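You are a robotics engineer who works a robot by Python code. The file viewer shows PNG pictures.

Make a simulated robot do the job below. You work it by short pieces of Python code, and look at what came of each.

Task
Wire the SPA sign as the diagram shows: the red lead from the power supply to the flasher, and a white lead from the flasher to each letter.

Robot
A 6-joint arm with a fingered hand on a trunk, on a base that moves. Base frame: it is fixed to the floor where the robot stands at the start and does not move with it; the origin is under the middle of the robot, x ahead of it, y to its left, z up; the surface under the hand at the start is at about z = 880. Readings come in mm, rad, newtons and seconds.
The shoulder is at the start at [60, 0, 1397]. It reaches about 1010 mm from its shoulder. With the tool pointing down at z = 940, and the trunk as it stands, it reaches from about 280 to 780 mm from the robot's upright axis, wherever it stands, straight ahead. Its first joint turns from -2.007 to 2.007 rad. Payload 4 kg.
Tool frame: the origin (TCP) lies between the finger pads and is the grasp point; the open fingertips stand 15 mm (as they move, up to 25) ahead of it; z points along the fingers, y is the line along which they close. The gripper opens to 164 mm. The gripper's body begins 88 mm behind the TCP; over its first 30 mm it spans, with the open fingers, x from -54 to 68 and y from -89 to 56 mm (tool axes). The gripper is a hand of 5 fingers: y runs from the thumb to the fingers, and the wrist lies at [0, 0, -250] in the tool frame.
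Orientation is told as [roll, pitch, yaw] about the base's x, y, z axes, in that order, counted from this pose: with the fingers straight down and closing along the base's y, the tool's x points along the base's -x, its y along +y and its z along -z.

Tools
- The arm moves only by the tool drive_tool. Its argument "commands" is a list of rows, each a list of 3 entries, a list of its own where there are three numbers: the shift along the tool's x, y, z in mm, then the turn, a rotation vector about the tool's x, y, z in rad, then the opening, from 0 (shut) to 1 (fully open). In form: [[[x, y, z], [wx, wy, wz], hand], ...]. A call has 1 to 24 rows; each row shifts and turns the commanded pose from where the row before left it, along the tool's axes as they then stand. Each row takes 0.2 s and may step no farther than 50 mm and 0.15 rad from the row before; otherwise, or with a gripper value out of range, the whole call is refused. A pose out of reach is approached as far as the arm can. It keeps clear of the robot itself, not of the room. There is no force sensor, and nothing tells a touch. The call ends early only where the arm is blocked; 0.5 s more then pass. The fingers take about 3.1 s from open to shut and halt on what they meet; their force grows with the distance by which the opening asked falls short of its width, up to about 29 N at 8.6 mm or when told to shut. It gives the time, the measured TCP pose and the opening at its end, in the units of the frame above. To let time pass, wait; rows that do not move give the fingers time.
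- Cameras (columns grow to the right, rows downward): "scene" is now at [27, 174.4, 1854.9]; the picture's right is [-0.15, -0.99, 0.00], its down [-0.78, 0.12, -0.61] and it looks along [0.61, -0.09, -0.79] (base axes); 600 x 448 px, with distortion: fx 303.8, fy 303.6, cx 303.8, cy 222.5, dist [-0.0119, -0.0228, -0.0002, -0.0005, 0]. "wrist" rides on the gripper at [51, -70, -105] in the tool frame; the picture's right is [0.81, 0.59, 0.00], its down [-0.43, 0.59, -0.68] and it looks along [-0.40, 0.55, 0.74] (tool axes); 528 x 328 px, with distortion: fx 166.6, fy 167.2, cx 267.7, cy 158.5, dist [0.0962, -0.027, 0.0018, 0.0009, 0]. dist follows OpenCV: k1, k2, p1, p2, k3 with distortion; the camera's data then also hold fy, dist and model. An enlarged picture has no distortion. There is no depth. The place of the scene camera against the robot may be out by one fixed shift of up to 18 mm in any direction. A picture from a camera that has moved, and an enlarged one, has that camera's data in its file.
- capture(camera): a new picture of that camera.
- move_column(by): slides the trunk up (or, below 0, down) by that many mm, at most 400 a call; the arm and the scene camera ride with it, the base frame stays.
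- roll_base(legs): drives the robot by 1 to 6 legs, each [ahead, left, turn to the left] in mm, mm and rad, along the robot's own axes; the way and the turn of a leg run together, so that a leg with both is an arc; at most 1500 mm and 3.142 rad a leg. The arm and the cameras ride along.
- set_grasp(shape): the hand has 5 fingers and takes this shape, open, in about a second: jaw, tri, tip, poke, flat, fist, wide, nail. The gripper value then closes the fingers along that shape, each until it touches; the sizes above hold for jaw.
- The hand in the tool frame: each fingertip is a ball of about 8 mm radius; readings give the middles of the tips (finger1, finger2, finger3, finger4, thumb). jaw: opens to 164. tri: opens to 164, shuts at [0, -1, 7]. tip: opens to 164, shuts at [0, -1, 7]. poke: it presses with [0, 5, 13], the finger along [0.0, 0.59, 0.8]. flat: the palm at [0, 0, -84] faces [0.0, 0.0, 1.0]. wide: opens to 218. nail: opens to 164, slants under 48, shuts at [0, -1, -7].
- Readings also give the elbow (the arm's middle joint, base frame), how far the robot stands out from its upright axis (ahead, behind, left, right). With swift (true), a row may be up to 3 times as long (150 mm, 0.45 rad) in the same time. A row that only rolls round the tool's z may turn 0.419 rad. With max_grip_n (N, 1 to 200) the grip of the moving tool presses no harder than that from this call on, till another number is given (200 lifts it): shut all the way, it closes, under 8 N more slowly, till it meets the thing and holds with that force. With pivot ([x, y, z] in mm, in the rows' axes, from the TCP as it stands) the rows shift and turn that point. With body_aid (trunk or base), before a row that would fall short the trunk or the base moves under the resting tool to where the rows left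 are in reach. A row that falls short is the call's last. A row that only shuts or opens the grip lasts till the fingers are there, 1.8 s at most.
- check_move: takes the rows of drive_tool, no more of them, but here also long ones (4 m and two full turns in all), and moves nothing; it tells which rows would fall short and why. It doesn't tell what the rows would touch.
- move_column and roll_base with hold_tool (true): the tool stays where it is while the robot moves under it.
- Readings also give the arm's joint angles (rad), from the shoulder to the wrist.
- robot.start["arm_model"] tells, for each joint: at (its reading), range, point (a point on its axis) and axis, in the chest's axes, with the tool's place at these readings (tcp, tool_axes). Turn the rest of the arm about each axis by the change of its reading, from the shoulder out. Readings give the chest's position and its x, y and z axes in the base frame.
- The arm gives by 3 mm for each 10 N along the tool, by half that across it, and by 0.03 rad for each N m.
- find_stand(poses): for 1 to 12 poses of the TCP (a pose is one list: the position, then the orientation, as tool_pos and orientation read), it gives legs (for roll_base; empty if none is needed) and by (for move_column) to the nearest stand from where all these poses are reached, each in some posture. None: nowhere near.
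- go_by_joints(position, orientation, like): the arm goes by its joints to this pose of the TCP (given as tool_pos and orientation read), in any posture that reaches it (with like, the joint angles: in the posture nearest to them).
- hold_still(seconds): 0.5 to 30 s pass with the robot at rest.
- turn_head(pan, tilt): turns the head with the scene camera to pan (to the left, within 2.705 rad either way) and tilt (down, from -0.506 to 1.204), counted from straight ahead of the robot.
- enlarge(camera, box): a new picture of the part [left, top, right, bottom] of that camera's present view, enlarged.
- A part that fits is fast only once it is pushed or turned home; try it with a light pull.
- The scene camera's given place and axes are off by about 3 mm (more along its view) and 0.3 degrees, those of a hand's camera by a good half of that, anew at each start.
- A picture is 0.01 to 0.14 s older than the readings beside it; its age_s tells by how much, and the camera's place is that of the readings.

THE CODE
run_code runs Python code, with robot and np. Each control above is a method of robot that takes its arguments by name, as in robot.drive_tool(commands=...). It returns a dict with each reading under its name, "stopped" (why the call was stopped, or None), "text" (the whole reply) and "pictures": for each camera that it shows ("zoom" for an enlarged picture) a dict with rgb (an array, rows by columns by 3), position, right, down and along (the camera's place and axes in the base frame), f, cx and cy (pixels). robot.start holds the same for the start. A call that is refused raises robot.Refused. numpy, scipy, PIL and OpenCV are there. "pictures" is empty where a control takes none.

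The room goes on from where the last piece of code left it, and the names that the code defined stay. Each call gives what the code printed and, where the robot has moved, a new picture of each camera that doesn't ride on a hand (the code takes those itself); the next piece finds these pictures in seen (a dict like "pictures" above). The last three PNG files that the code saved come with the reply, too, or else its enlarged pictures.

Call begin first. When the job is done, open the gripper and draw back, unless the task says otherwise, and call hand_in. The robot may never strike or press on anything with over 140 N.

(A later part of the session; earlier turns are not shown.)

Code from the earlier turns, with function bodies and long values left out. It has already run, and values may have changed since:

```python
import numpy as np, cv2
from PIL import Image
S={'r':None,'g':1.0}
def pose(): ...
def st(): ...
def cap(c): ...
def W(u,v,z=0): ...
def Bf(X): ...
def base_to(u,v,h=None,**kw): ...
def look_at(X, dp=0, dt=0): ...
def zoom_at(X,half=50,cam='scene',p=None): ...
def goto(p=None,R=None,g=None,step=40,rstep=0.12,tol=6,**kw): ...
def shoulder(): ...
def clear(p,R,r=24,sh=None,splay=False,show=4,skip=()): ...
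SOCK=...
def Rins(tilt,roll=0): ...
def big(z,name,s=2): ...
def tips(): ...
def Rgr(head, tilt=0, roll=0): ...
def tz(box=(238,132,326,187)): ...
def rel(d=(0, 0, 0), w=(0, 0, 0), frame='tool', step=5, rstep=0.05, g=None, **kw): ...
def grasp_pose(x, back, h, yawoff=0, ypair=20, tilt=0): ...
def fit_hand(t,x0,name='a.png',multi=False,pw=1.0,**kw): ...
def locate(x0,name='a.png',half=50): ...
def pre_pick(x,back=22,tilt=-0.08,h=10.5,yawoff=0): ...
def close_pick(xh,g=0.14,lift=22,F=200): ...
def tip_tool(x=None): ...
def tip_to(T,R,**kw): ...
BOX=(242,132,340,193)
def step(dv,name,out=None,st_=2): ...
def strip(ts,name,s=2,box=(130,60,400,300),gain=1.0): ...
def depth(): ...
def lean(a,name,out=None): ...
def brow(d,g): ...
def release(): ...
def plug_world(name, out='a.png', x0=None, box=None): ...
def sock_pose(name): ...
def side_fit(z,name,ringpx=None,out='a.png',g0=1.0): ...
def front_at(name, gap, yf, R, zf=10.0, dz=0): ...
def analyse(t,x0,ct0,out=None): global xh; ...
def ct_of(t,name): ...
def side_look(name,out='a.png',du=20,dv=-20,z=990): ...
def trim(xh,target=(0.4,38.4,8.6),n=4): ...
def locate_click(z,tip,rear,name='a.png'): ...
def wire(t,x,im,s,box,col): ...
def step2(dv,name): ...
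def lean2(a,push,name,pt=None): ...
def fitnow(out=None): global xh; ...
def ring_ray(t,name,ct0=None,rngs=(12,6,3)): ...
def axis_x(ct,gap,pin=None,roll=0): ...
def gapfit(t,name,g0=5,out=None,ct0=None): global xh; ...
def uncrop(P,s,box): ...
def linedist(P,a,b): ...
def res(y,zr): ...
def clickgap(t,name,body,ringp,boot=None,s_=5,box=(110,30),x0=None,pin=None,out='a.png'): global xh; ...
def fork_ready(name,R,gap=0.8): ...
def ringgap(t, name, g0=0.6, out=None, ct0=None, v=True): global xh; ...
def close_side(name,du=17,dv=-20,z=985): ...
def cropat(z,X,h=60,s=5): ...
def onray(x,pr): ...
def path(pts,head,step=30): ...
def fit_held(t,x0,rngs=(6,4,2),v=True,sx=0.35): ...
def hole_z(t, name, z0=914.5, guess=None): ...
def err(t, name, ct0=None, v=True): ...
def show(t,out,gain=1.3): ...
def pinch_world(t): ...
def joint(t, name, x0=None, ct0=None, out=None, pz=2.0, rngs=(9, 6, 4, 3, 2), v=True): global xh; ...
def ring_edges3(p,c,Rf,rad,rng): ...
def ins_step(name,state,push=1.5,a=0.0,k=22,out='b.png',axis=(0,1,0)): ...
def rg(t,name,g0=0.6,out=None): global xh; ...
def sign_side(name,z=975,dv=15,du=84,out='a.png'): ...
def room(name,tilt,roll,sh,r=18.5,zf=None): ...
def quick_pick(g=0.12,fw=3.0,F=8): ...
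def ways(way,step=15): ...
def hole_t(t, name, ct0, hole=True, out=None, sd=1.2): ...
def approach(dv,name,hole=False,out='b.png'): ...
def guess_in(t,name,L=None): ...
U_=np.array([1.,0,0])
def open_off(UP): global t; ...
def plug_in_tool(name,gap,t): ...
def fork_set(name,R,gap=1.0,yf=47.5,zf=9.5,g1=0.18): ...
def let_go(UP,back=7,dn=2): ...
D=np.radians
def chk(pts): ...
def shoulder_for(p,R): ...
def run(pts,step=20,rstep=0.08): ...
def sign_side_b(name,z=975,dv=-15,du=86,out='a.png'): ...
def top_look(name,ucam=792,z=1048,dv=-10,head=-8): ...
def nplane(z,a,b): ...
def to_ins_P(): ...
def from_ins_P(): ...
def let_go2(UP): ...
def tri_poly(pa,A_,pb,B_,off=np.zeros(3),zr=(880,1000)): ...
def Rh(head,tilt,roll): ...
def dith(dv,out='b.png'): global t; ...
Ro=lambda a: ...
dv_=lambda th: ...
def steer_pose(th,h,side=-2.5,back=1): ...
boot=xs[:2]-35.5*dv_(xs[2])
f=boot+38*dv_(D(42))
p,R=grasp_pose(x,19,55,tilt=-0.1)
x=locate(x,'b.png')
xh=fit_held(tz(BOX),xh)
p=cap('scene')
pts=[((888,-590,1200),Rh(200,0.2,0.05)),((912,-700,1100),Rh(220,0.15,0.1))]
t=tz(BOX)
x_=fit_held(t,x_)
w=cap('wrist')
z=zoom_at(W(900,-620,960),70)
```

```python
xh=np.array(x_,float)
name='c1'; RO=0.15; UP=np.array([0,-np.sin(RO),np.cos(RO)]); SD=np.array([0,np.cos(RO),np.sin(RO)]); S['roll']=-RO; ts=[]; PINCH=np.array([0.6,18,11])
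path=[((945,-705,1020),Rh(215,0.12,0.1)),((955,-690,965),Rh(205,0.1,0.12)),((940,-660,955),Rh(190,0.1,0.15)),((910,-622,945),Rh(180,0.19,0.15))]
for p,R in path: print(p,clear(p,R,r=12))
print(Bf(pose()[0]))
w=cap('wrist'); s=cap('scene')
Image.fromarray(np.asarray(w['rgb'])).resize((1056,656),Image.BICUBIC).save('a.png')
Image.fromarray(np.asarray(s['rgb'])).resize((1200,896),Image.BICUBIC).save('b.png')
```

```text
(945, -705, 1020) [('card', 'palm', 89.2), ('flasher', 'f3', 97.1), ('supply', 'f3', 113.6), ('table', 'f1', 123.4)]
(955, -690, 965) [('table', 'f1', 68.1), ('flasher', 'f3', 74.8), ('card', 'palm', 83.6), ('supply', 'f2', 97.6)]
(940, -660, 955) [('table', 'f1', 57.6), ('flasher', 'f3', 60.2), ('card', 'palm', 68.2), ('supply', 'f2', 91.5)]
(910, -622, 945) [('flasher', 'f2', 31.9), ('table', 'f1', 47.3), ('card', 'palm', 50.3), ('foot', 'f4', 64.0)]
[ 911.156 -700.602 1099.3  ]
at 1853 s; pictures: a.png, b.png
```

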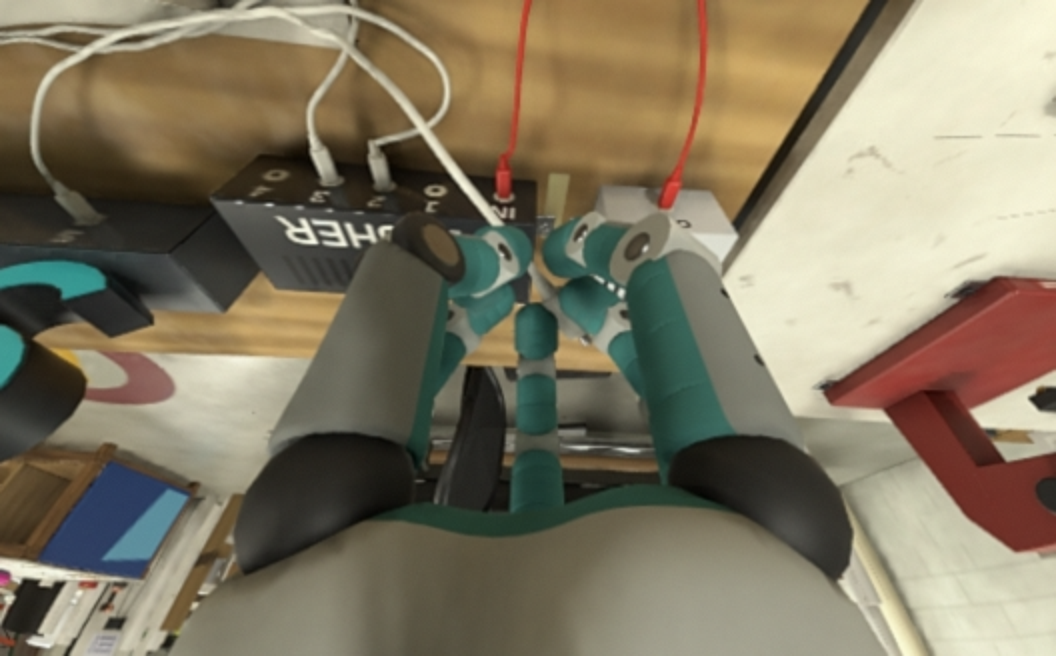

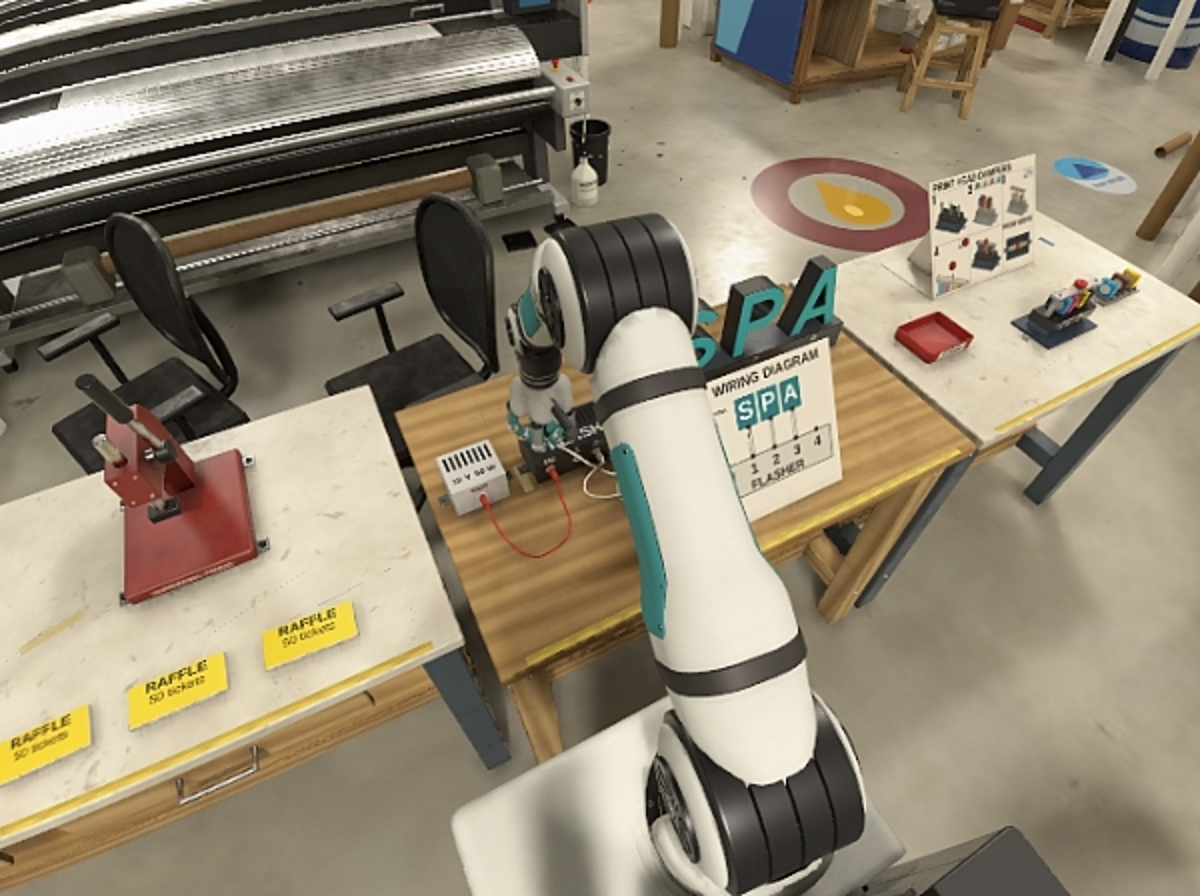

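```python
run(path[:1]); w1=cap('wrist')
run(path[1:2]); w2_=cap('wrist')
print(Bf(pose()[0]))
Image.fromarray(np.vstack([np.asarray(w1['rgb']),np.asarray(w2_['rgb'])])).resize((1056,1312),Image.BICUBIC).save('a.png')
t=tz(BOX); xh=fit_held(t,xh)
```

```text
[ 955.44  -691.294  963.7  ]
held [ 0.796 34.971  8.547  0.004 -0.13   0.026] tip [ 0.756 44.114  7.352] (66, 0.15330294534529373)
at 1856 s; pictures: scene, a.png
```

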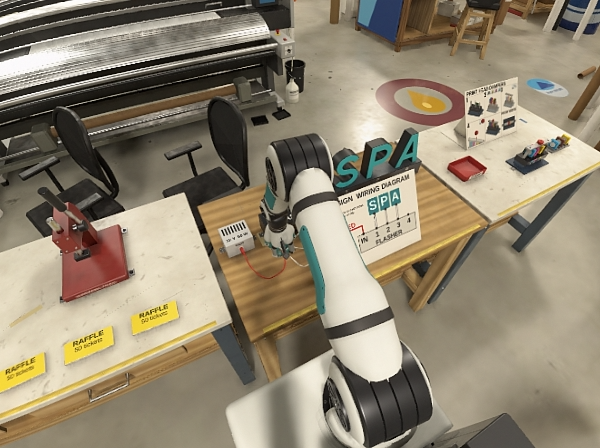

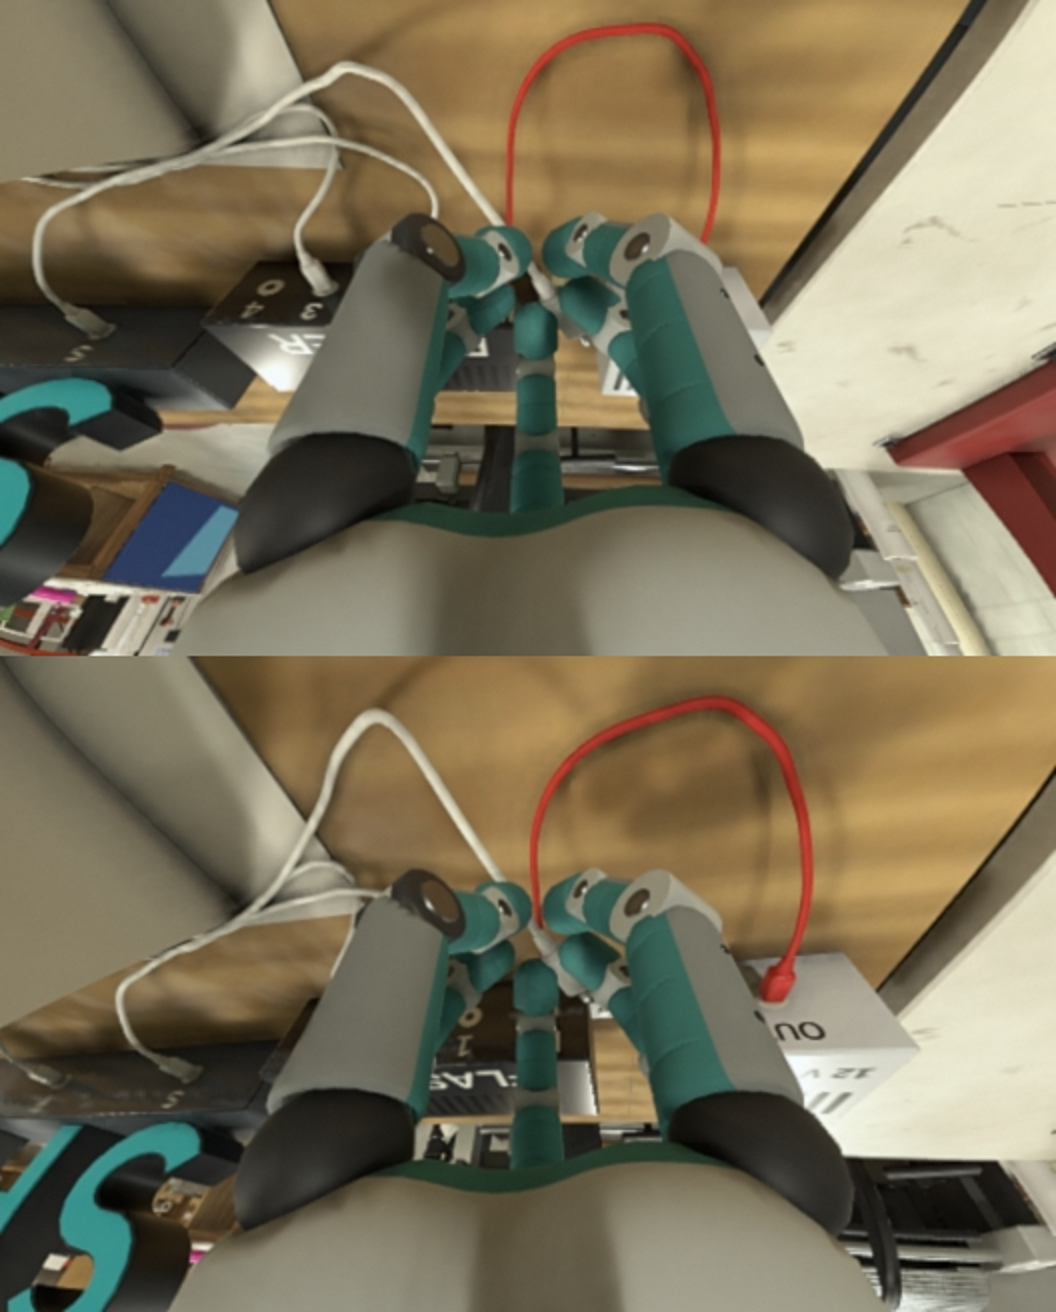

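```python
run(path[2:3]); w1=cap('wrist')
run(path[3:4]); w2_=cap('wrist')
print(Bf(pose()[0]))
Image.fromarray(np.vstack([np.asarray(w1['rgb']),np.asarray(w2_['rgb'])])).resize((1056,1312),Image.BICUBIC).save('a.png')
t=tz(BOX); xh=fit_held(t,xh); S['ct']=ct_of(t,name); show(t,'b.png')
```

```text
[ 910.117 -622.243  946.6  ]
held [ 1.056 34.494  7.877  0.014 -0.129  0.004] tip [ 0.926 43.637  6.688] (67, 0.20436183189905144)
at 1858 s; pictures: scene, a.png, b.png
```

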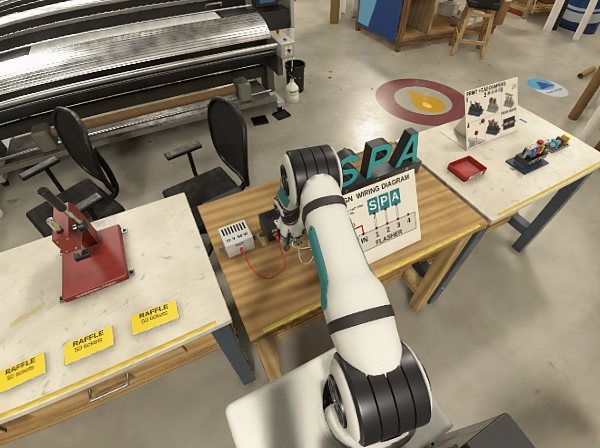

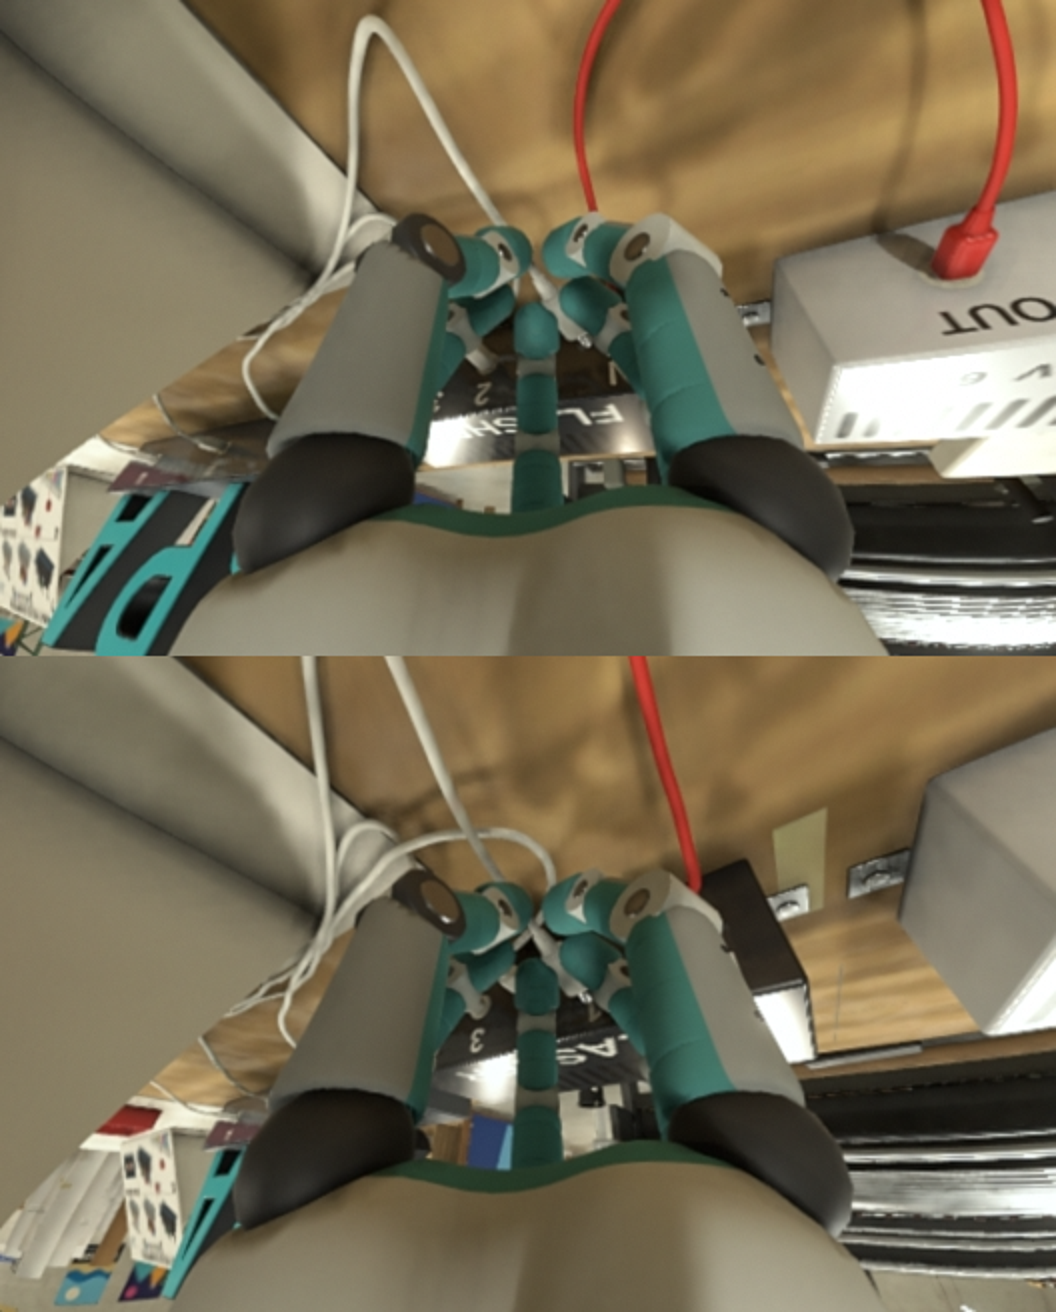

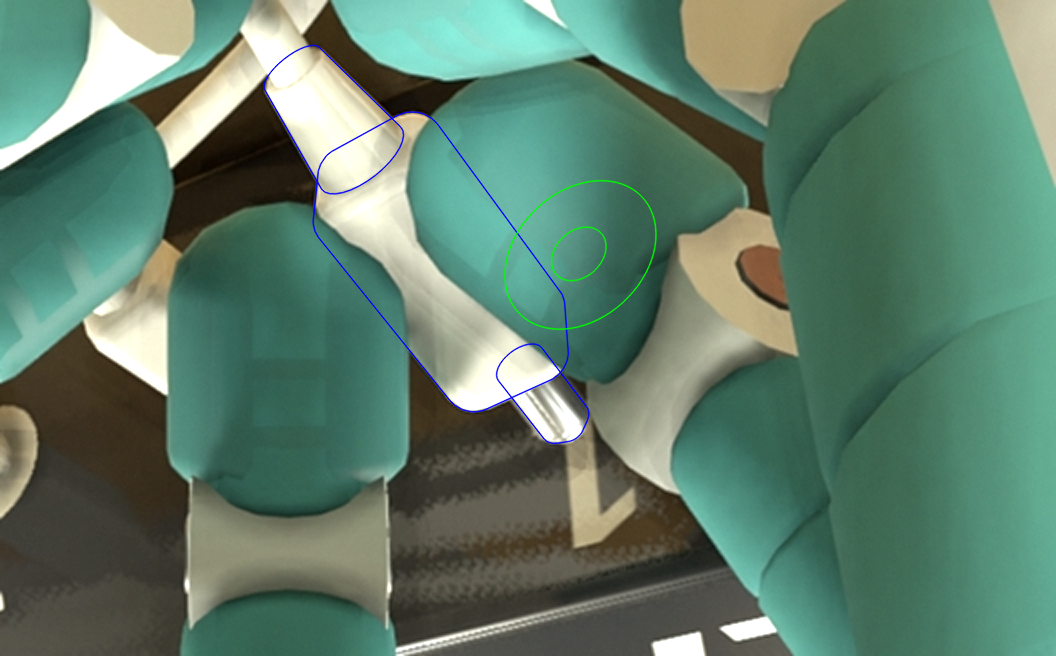

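```python
T=np.array(SOCK['c1'])+[10,0,0]; R=Rins(0.21,RO)
print(clear(Bf(W(*T)-R@tip_tool()),R,r=12))
tip_to(T+[2,0,8],R); tip_to(T,R)
t=tz(BOX); ts.append(t); xh=fit_held(t,xh); d=hole_t(t,name,ct_of(t,name),out='b.png')
w=cap('wrist'); Image.fromarray(np.asarray(w['rgb'])).resize((1056,656),Image.BICUBIC).save('a.png')
```

```text
[('table', 'th', 14.9), ('flasher', 'f2', 16.6), ('card', 'wrist', 34.8), ('foot', 'f4', 38.5)]
held [ 1.029 34.675  8.089  0.011 -0.131  0.037] tip [ 0.925 43.817  6.885] (66, 0.2181627803995647)
hole-tip [-10.89   0.56   0.76] ct [ 0.3 54.6  8.5] ct-cw [-0.5  1.   0.3] 17 53
at 1860 s; pictures: scene, b.png, a.png
```

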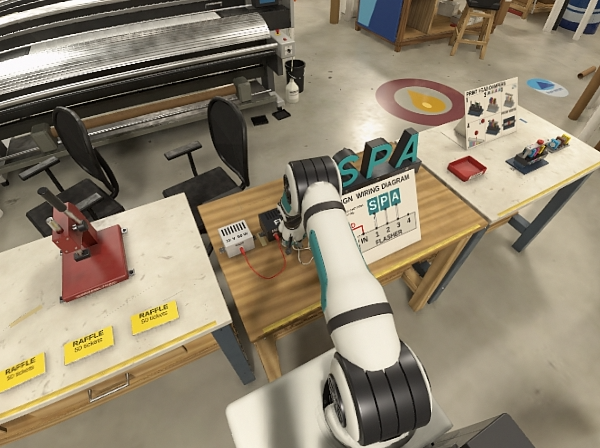

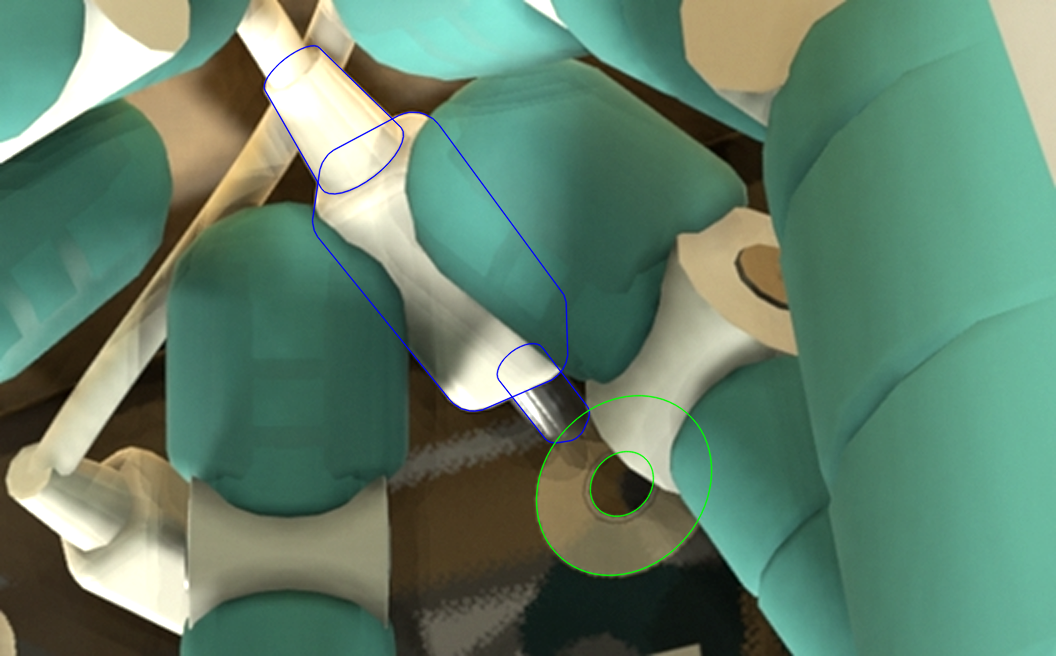

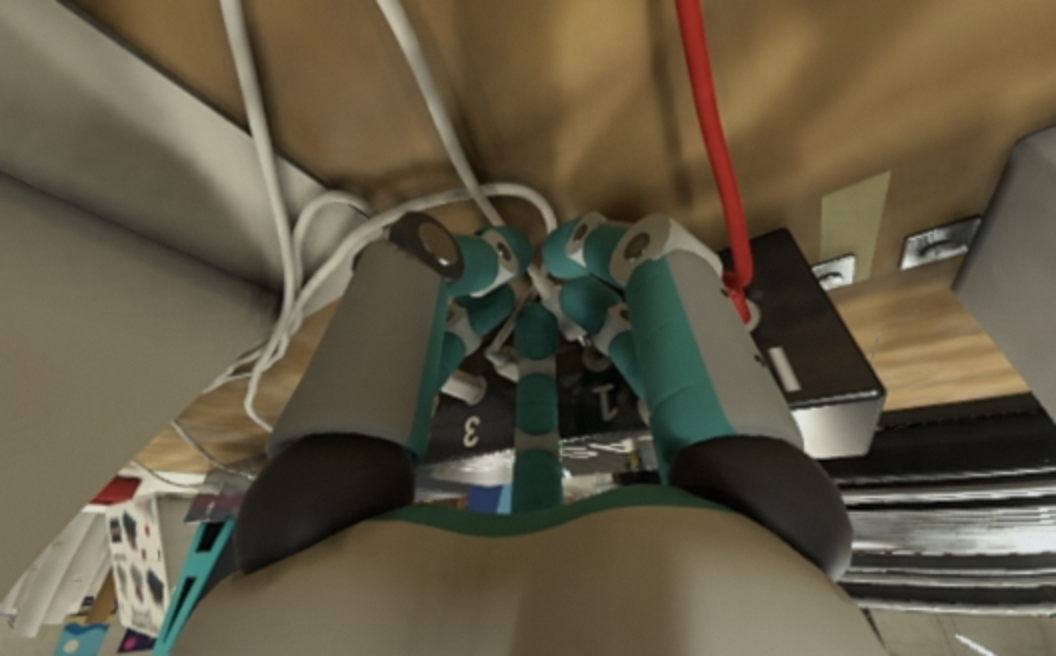

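```python
aim=np.array([-1.7,0.4,-1.2])
t,d=approach([-5,d[1]-aim[1],(d[2]-aim[2])*0.7],name,hole=True,out='a.png')
xh=fit_held(t,xh); d=hole_t(t,name,S['ct'],out='a.png')
t,d=approach([d[0]+3.2,d[1]-aim[1],(d[2]-aim[2])*0.8],name,hole=True,out='b.png')
xh=fit_held(t,xh); d=hole_t(t,name,S['ct'],out='b.png')
```

```text
hole-tip [-4.93 -0.7   0.01] ct [ 1.6 48.7  7.8] ct-cw [-0.3  0.1  0.5] 13 42
held [ 0.98  34.895  8.151  0.001 -0.14   0.002] tip [ 0.973 44.027  6.864] (66, 0.18610785520835327)
hole-tip [-4.72 -0.65 -0.04] ct [ 1.6 48.7  7.8] ct-cw [-0.3  0.1  0.5] 13 41
hole-tip [-3.53  1.41 -1.1 ] ct [-0.3 47.2  8.9] ct-cw [-0.1  0.9  0.3] 13 38
held [ 0.959 34.904  8.149 -0.001 -0.143 -0.007] tip [ 0.966 44.031  6.831] (66, 0.24408738245296788)
hole-tip [-3.54  1.41 -1.14] ct [-0.3 47.2  8.9] ct-cw [-0.1  0.9  0.3] 13 38
at 1862 s; pictures: scene, a.png, b.png
```

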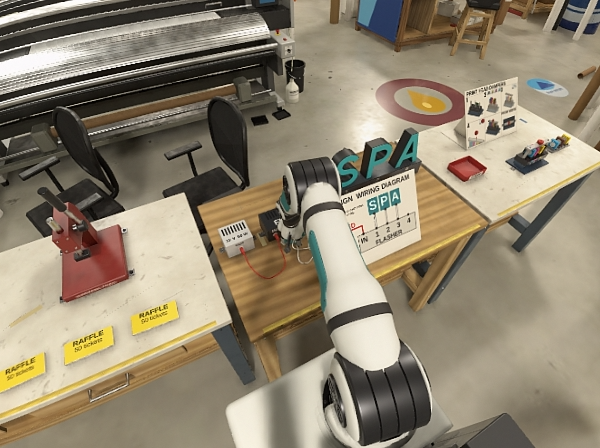

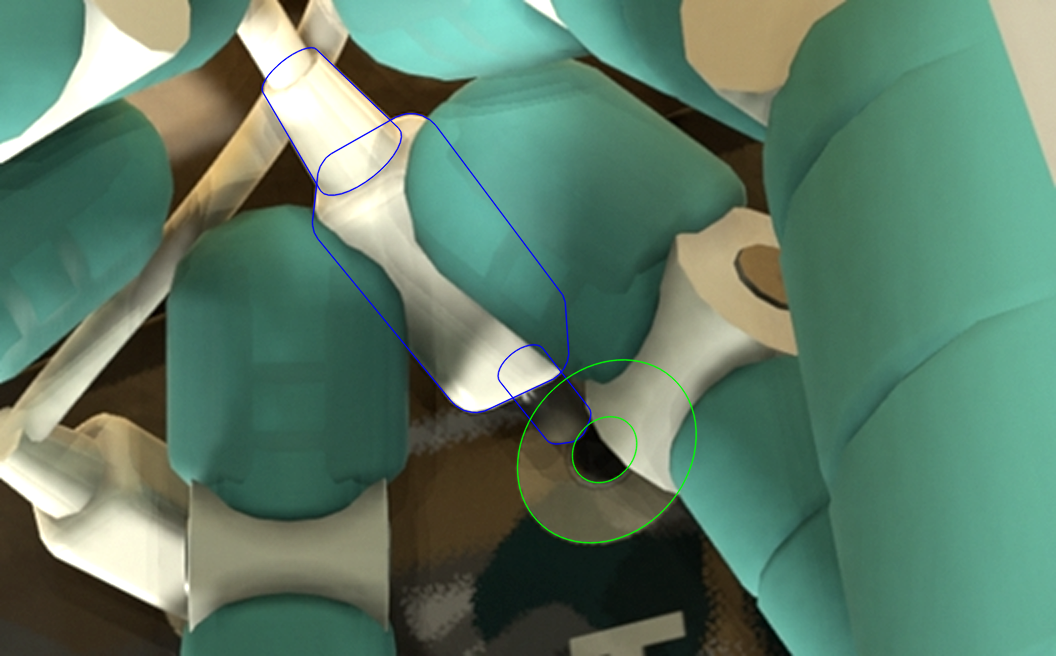

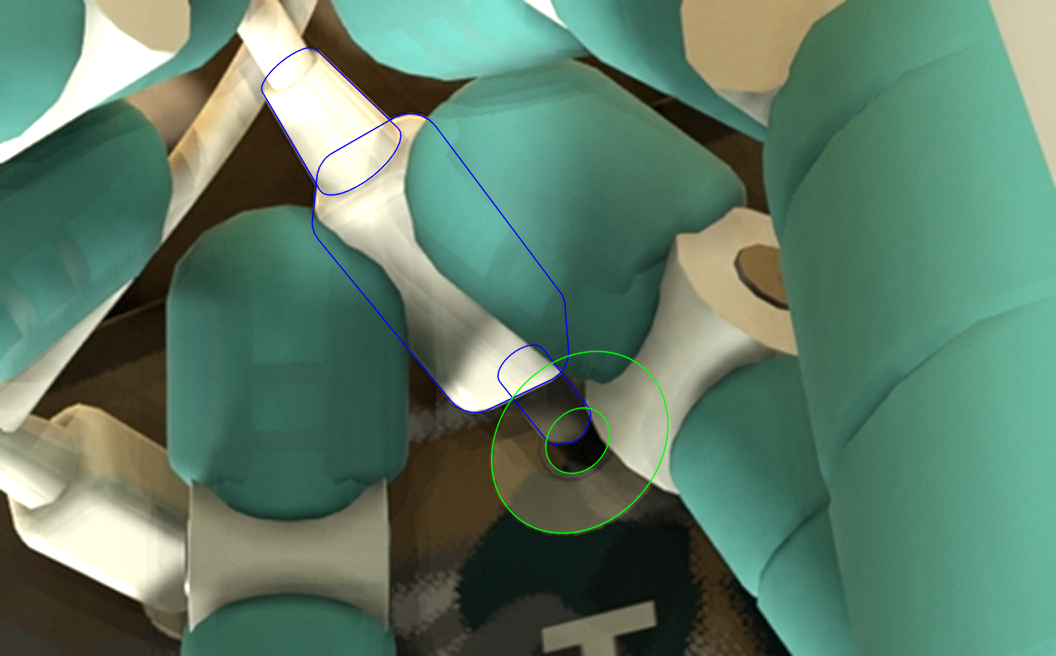

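```python
t,d=approach([-1.7,0.7,0.0],name,hole=True,out='a.png')
xh=fit_held(t,xh); d=hole_t(t,name,S['ct'],out='b.png')
```

```text
hole-tip [-2.05  0.67 -1.1 ] ct [ 0.5 45.8  8.4] ct-cw [-0.5  0.2  0.2] 11 30
held [ 1.14  34.77   7.713 -0.012 -0.16  -0.027] tip [ 1.247 43.873  6.245] (64, 0.2575312852387503)
hole-tip [-2.29  1.02 -1.59] ct [ 0.5 45.8  8.4] ct-cw [-0.5  0.2  0.2] 10 31
at 1862 s; pictures: scene, a.png, b.png
```

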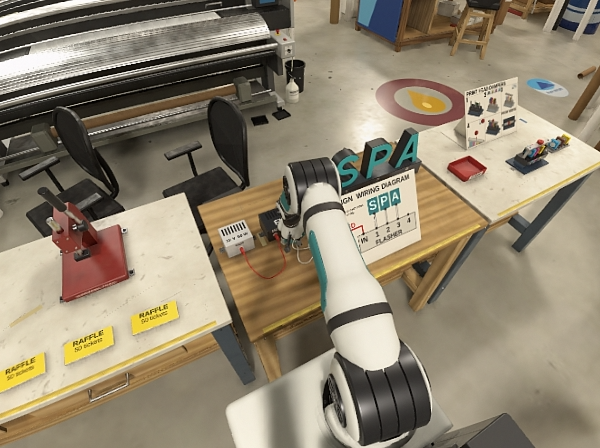

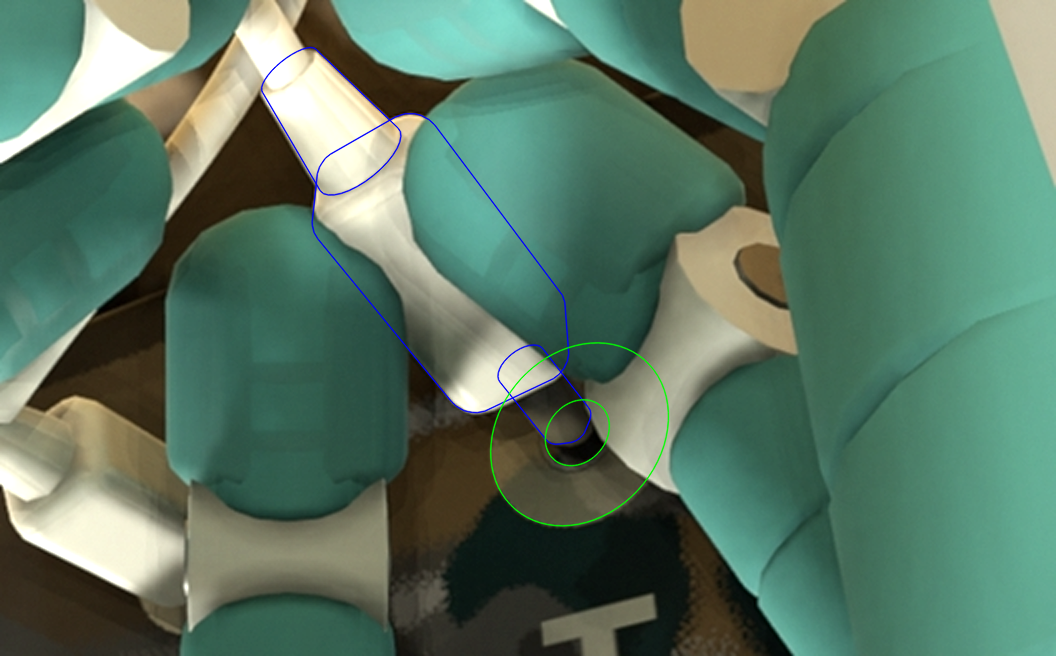

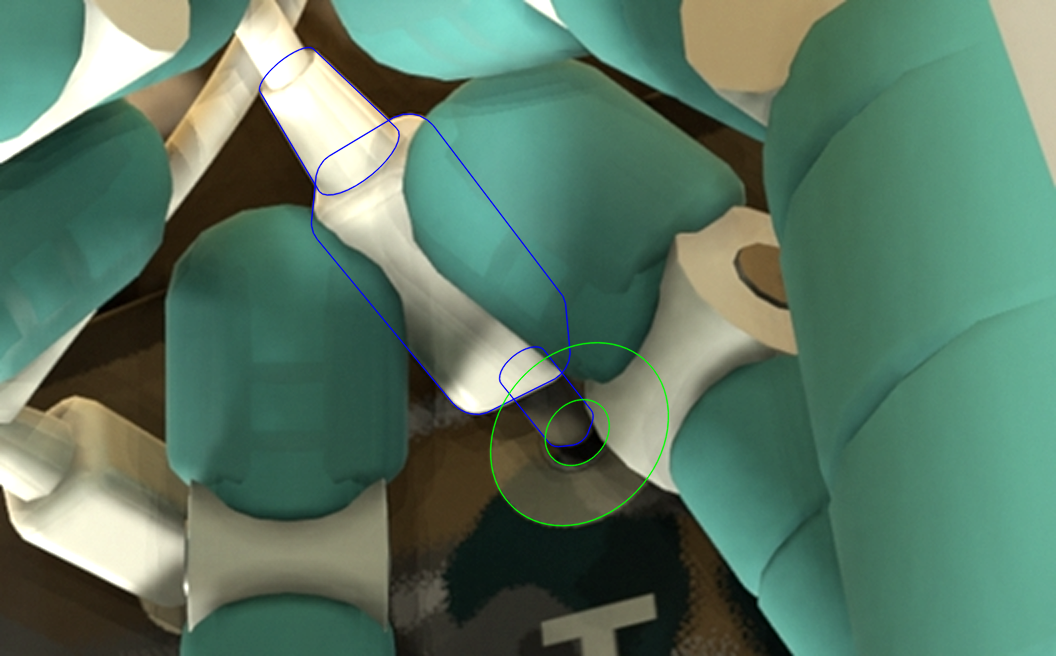

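```python
ims=[]
for dv in [np.array([-1.2,0.3,0.4])+UP*1.0, UP*2-U_*0.8]:
    rel(dv,frame='bench',step=2.5); t=tz(BOX); ts.append(t); ims.append(np.asarray(t['rgb']))
Image.fromarray(np.clip(np.vstack(ims)*1.4,0,255).astype(np.uint8)).resize((1056,1312),Image.BICUBIC).save('a.png')
x0,ct0=guess_in(t,name); stt=joint(t,name,x0=x0,ct0=ct0,out='b.png')
```

```text
gap 7.95 up 0.27 side -0.068 | xh [ 1.47 34.41  9.88 -0.03 -0.08  0.01] ct [ 1.7 42.3  9.4] ct-cw [ 1.  -0.7 -0.4] {'body': 22, 'boot': 24} 9 tilt 0.201
at 1863 s; pictures: scene, a.png, b.png
```

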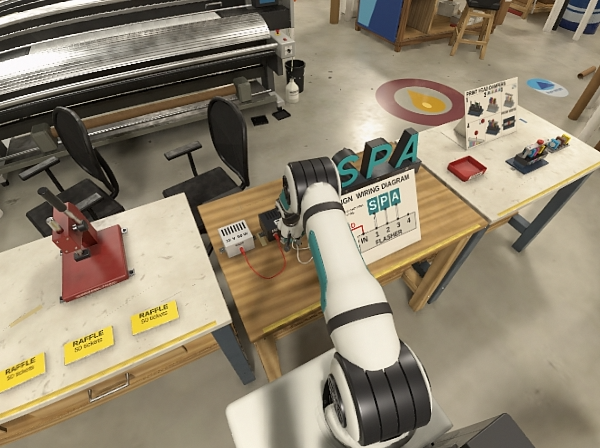

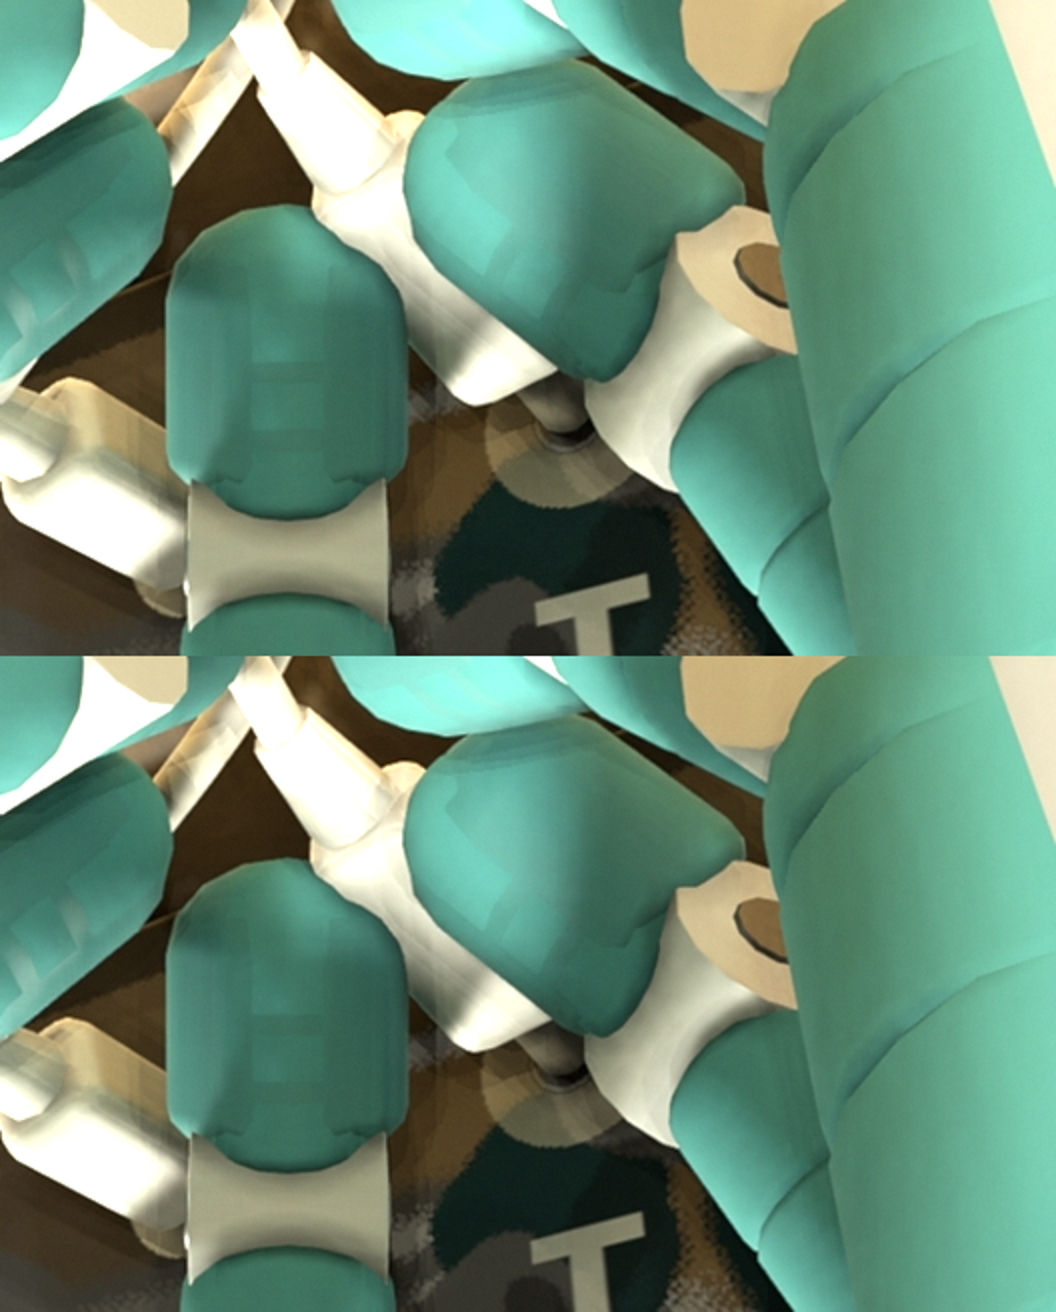

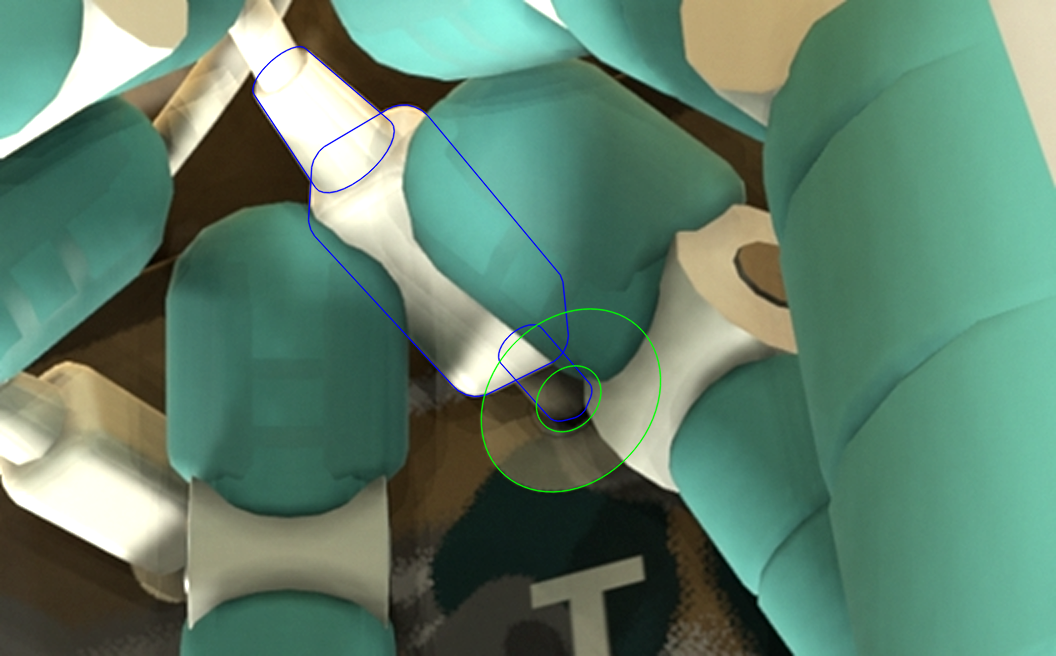

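```python
stt=dith(UP*2-U_*0.6-SD*0.3,out='a.png')
stt=dith(UP*1.8-U_*0.6,out='b.png')
```

```text
gap 7.6 up 0.217 side -0.061 | xh [ 1.51 33.76 10.82 -0.03 -0.02  0.01] ct [ 1.8 41.4 10.8] ct-cw [-0.6 -1.2 -0.7] {'body': 23, 'boot': 24} 12 tilt 0.198
gap 7.23 up 0.175 side -0.062 | xh [ 1.59 33.75 11.95 -0.04  0.02  0.04] ct [ 1.8 41.  12.3] ct-cw [-0.1 -1.  -1.2] {'body': 23, 'boot': 24} 13 tilt 0.199
at 1865 s; pictures: scene, a.png, b.png
```

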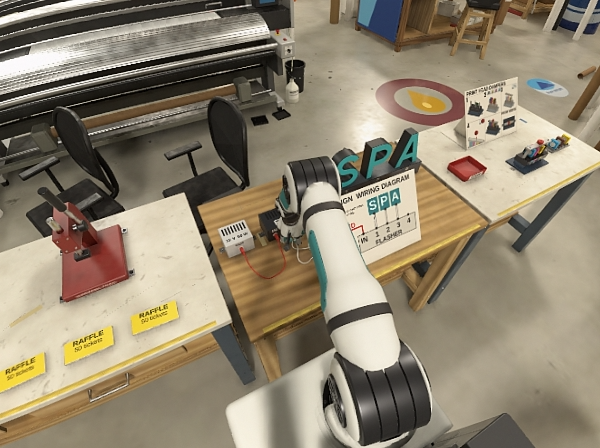

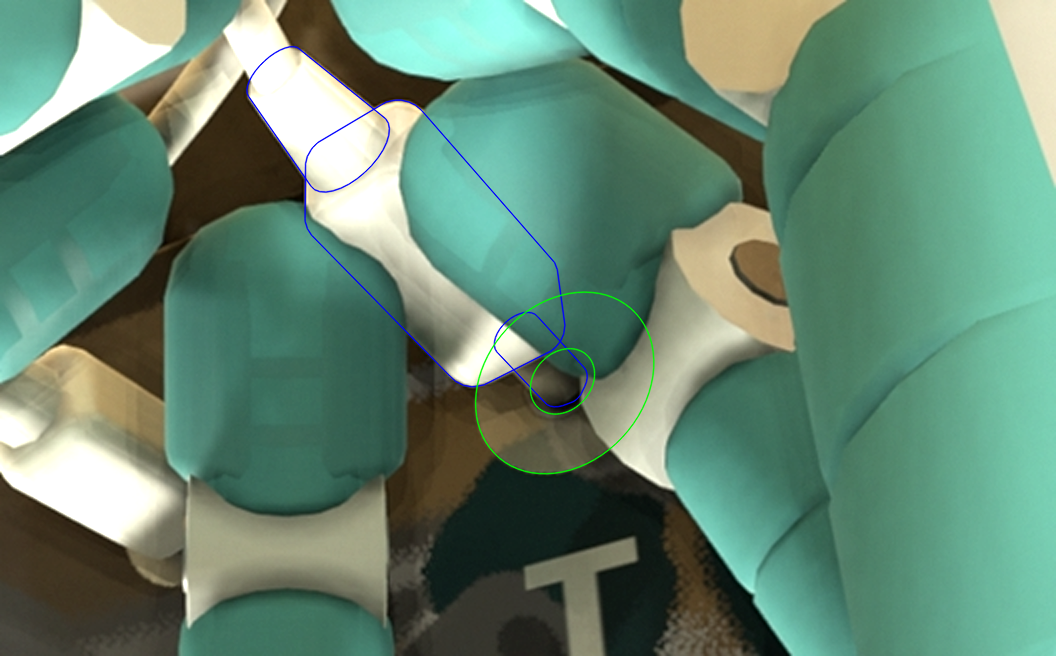

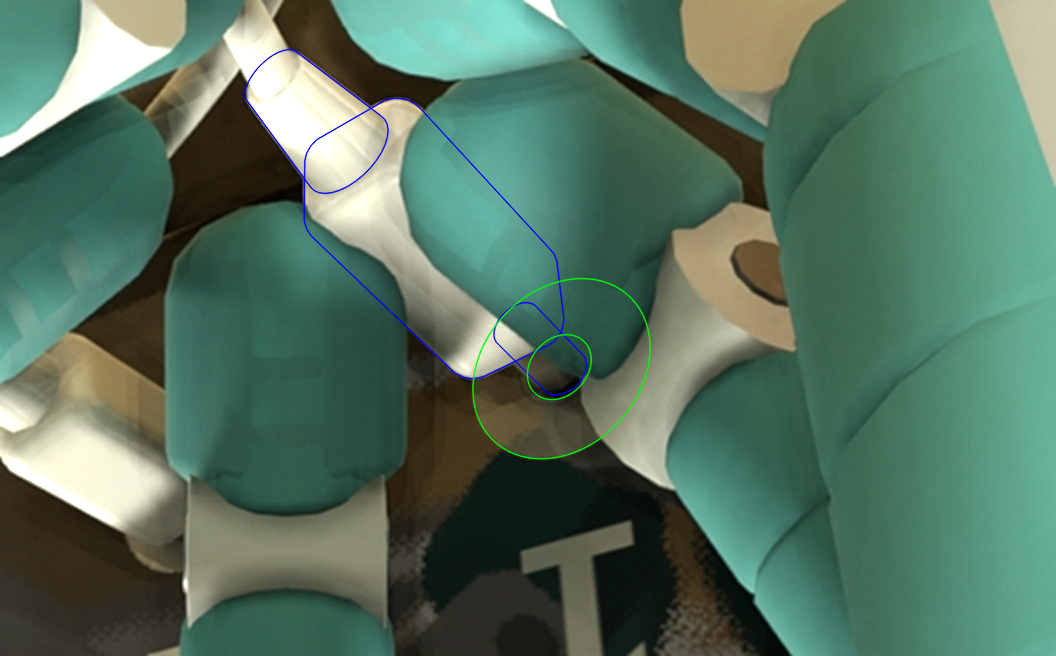

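```python
stt=ins_step(name,stt,0.5,0.03,axis=SD,out='a.png')
PINCH=np.array([0.6,17.5,12.0])
stt=ins_step(name,stt,0.6,0.0,axis=SD,out='b.png')
```

```text
gap 6.95 up 0.152 side -0.033 | xh [ 0.88 33.31 13.01 -0.01  0.07  0.04] ct [ 0.8 40.2 13.7] ct-cw [ 1.1  0.  -1.4] {'body': 24, 'boot': 22} 13 tilt 0.223
gap 6.82 up 0.092 side -0.014 | xh [ 0.42 33.19 14.66  0.    0.14  0.04] ct [ 0.3 39.9 16. ] ct-cw [ 1.  -1.9 -2.3] {'body': 25, 'boot': 21} 15 tilt 0.224
at 1867 s; pictures: scene, a.png, b.png
```

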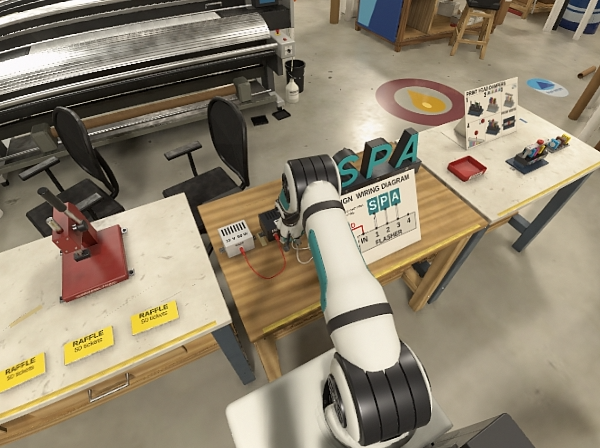

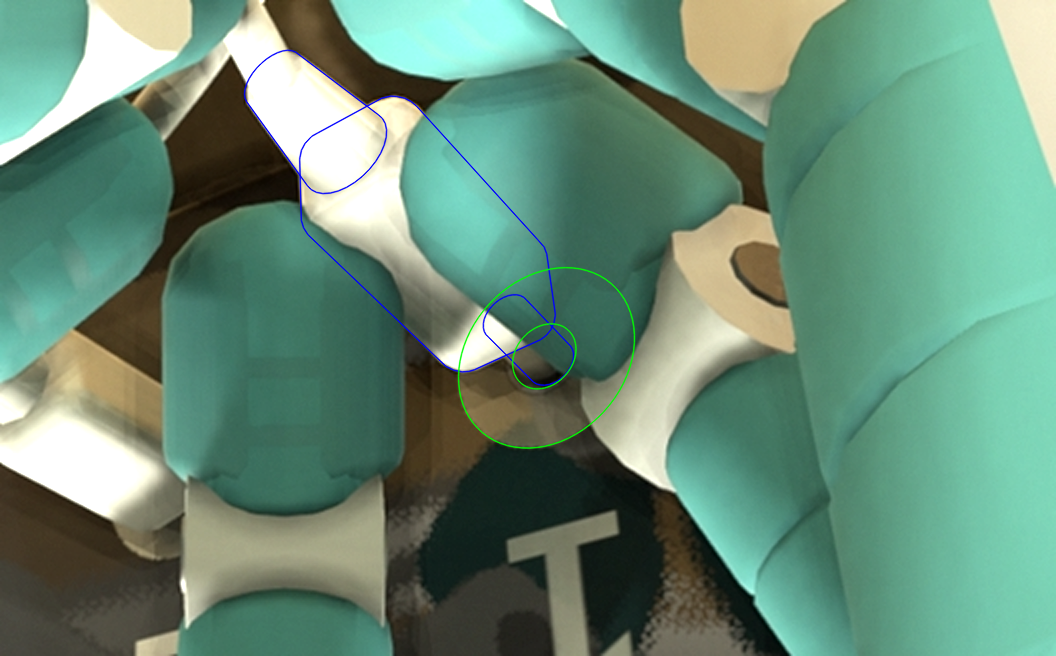

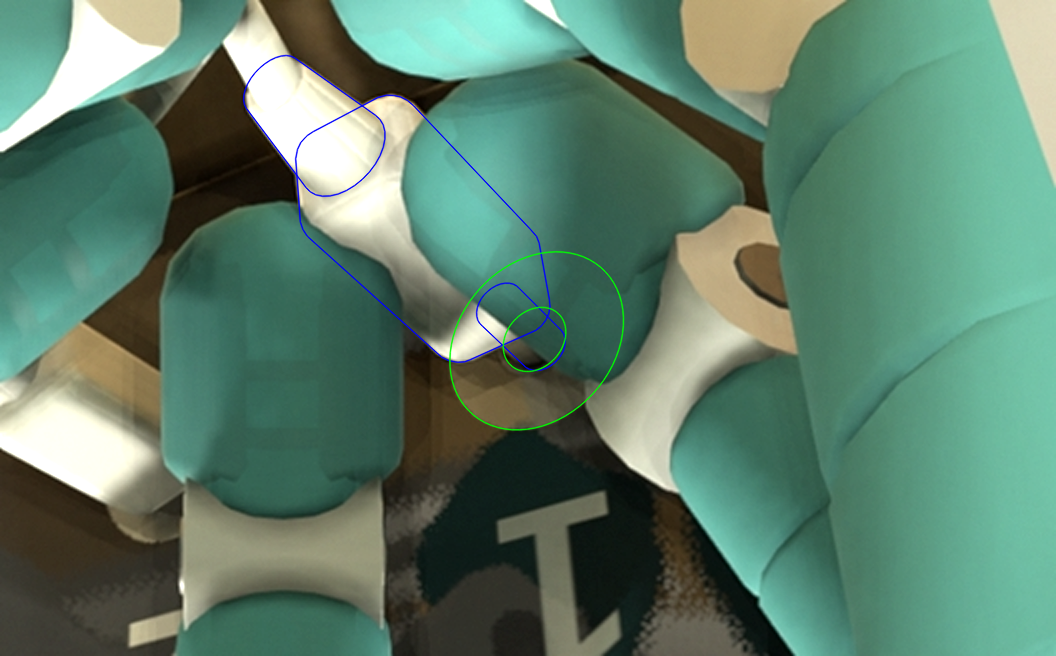

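```python
PINCH=np.array([0.6,17.5,12.5])
stt=ins_step(name,(stt[0],stt[1]*0.7,stt[2]),0.7,0.04,axis=SD,out='a.png')
stt=ins_step(name,(stt[0],stt[1]*0.7,stt[2]),0.9,0.0,axis=SD,out='b.png')
```

```text
gap 6.31 up 0.051 side -0.016 | xh [ 0.82 32.18 15.74 -0.01  0.21  0.04] ct [ 0.8 38.3 17.3] ct-cw [ 0.  -0.9 -1.5] {'body': 26, 'boot': 20} 15 tilt 0.257
gap 6.01 up 0.024 side 0.014 | xh [ 0.54 31.59 16.01  0.02  0.24  0.03] ct [ 0.4 37.4 17.6] ct-cw [ 0.2 -0.3 -1.6] {'body': 27, 'boot': 19} 17 tilt 0.256
at 1868 s; pictures: scene, a.png, b.png
```

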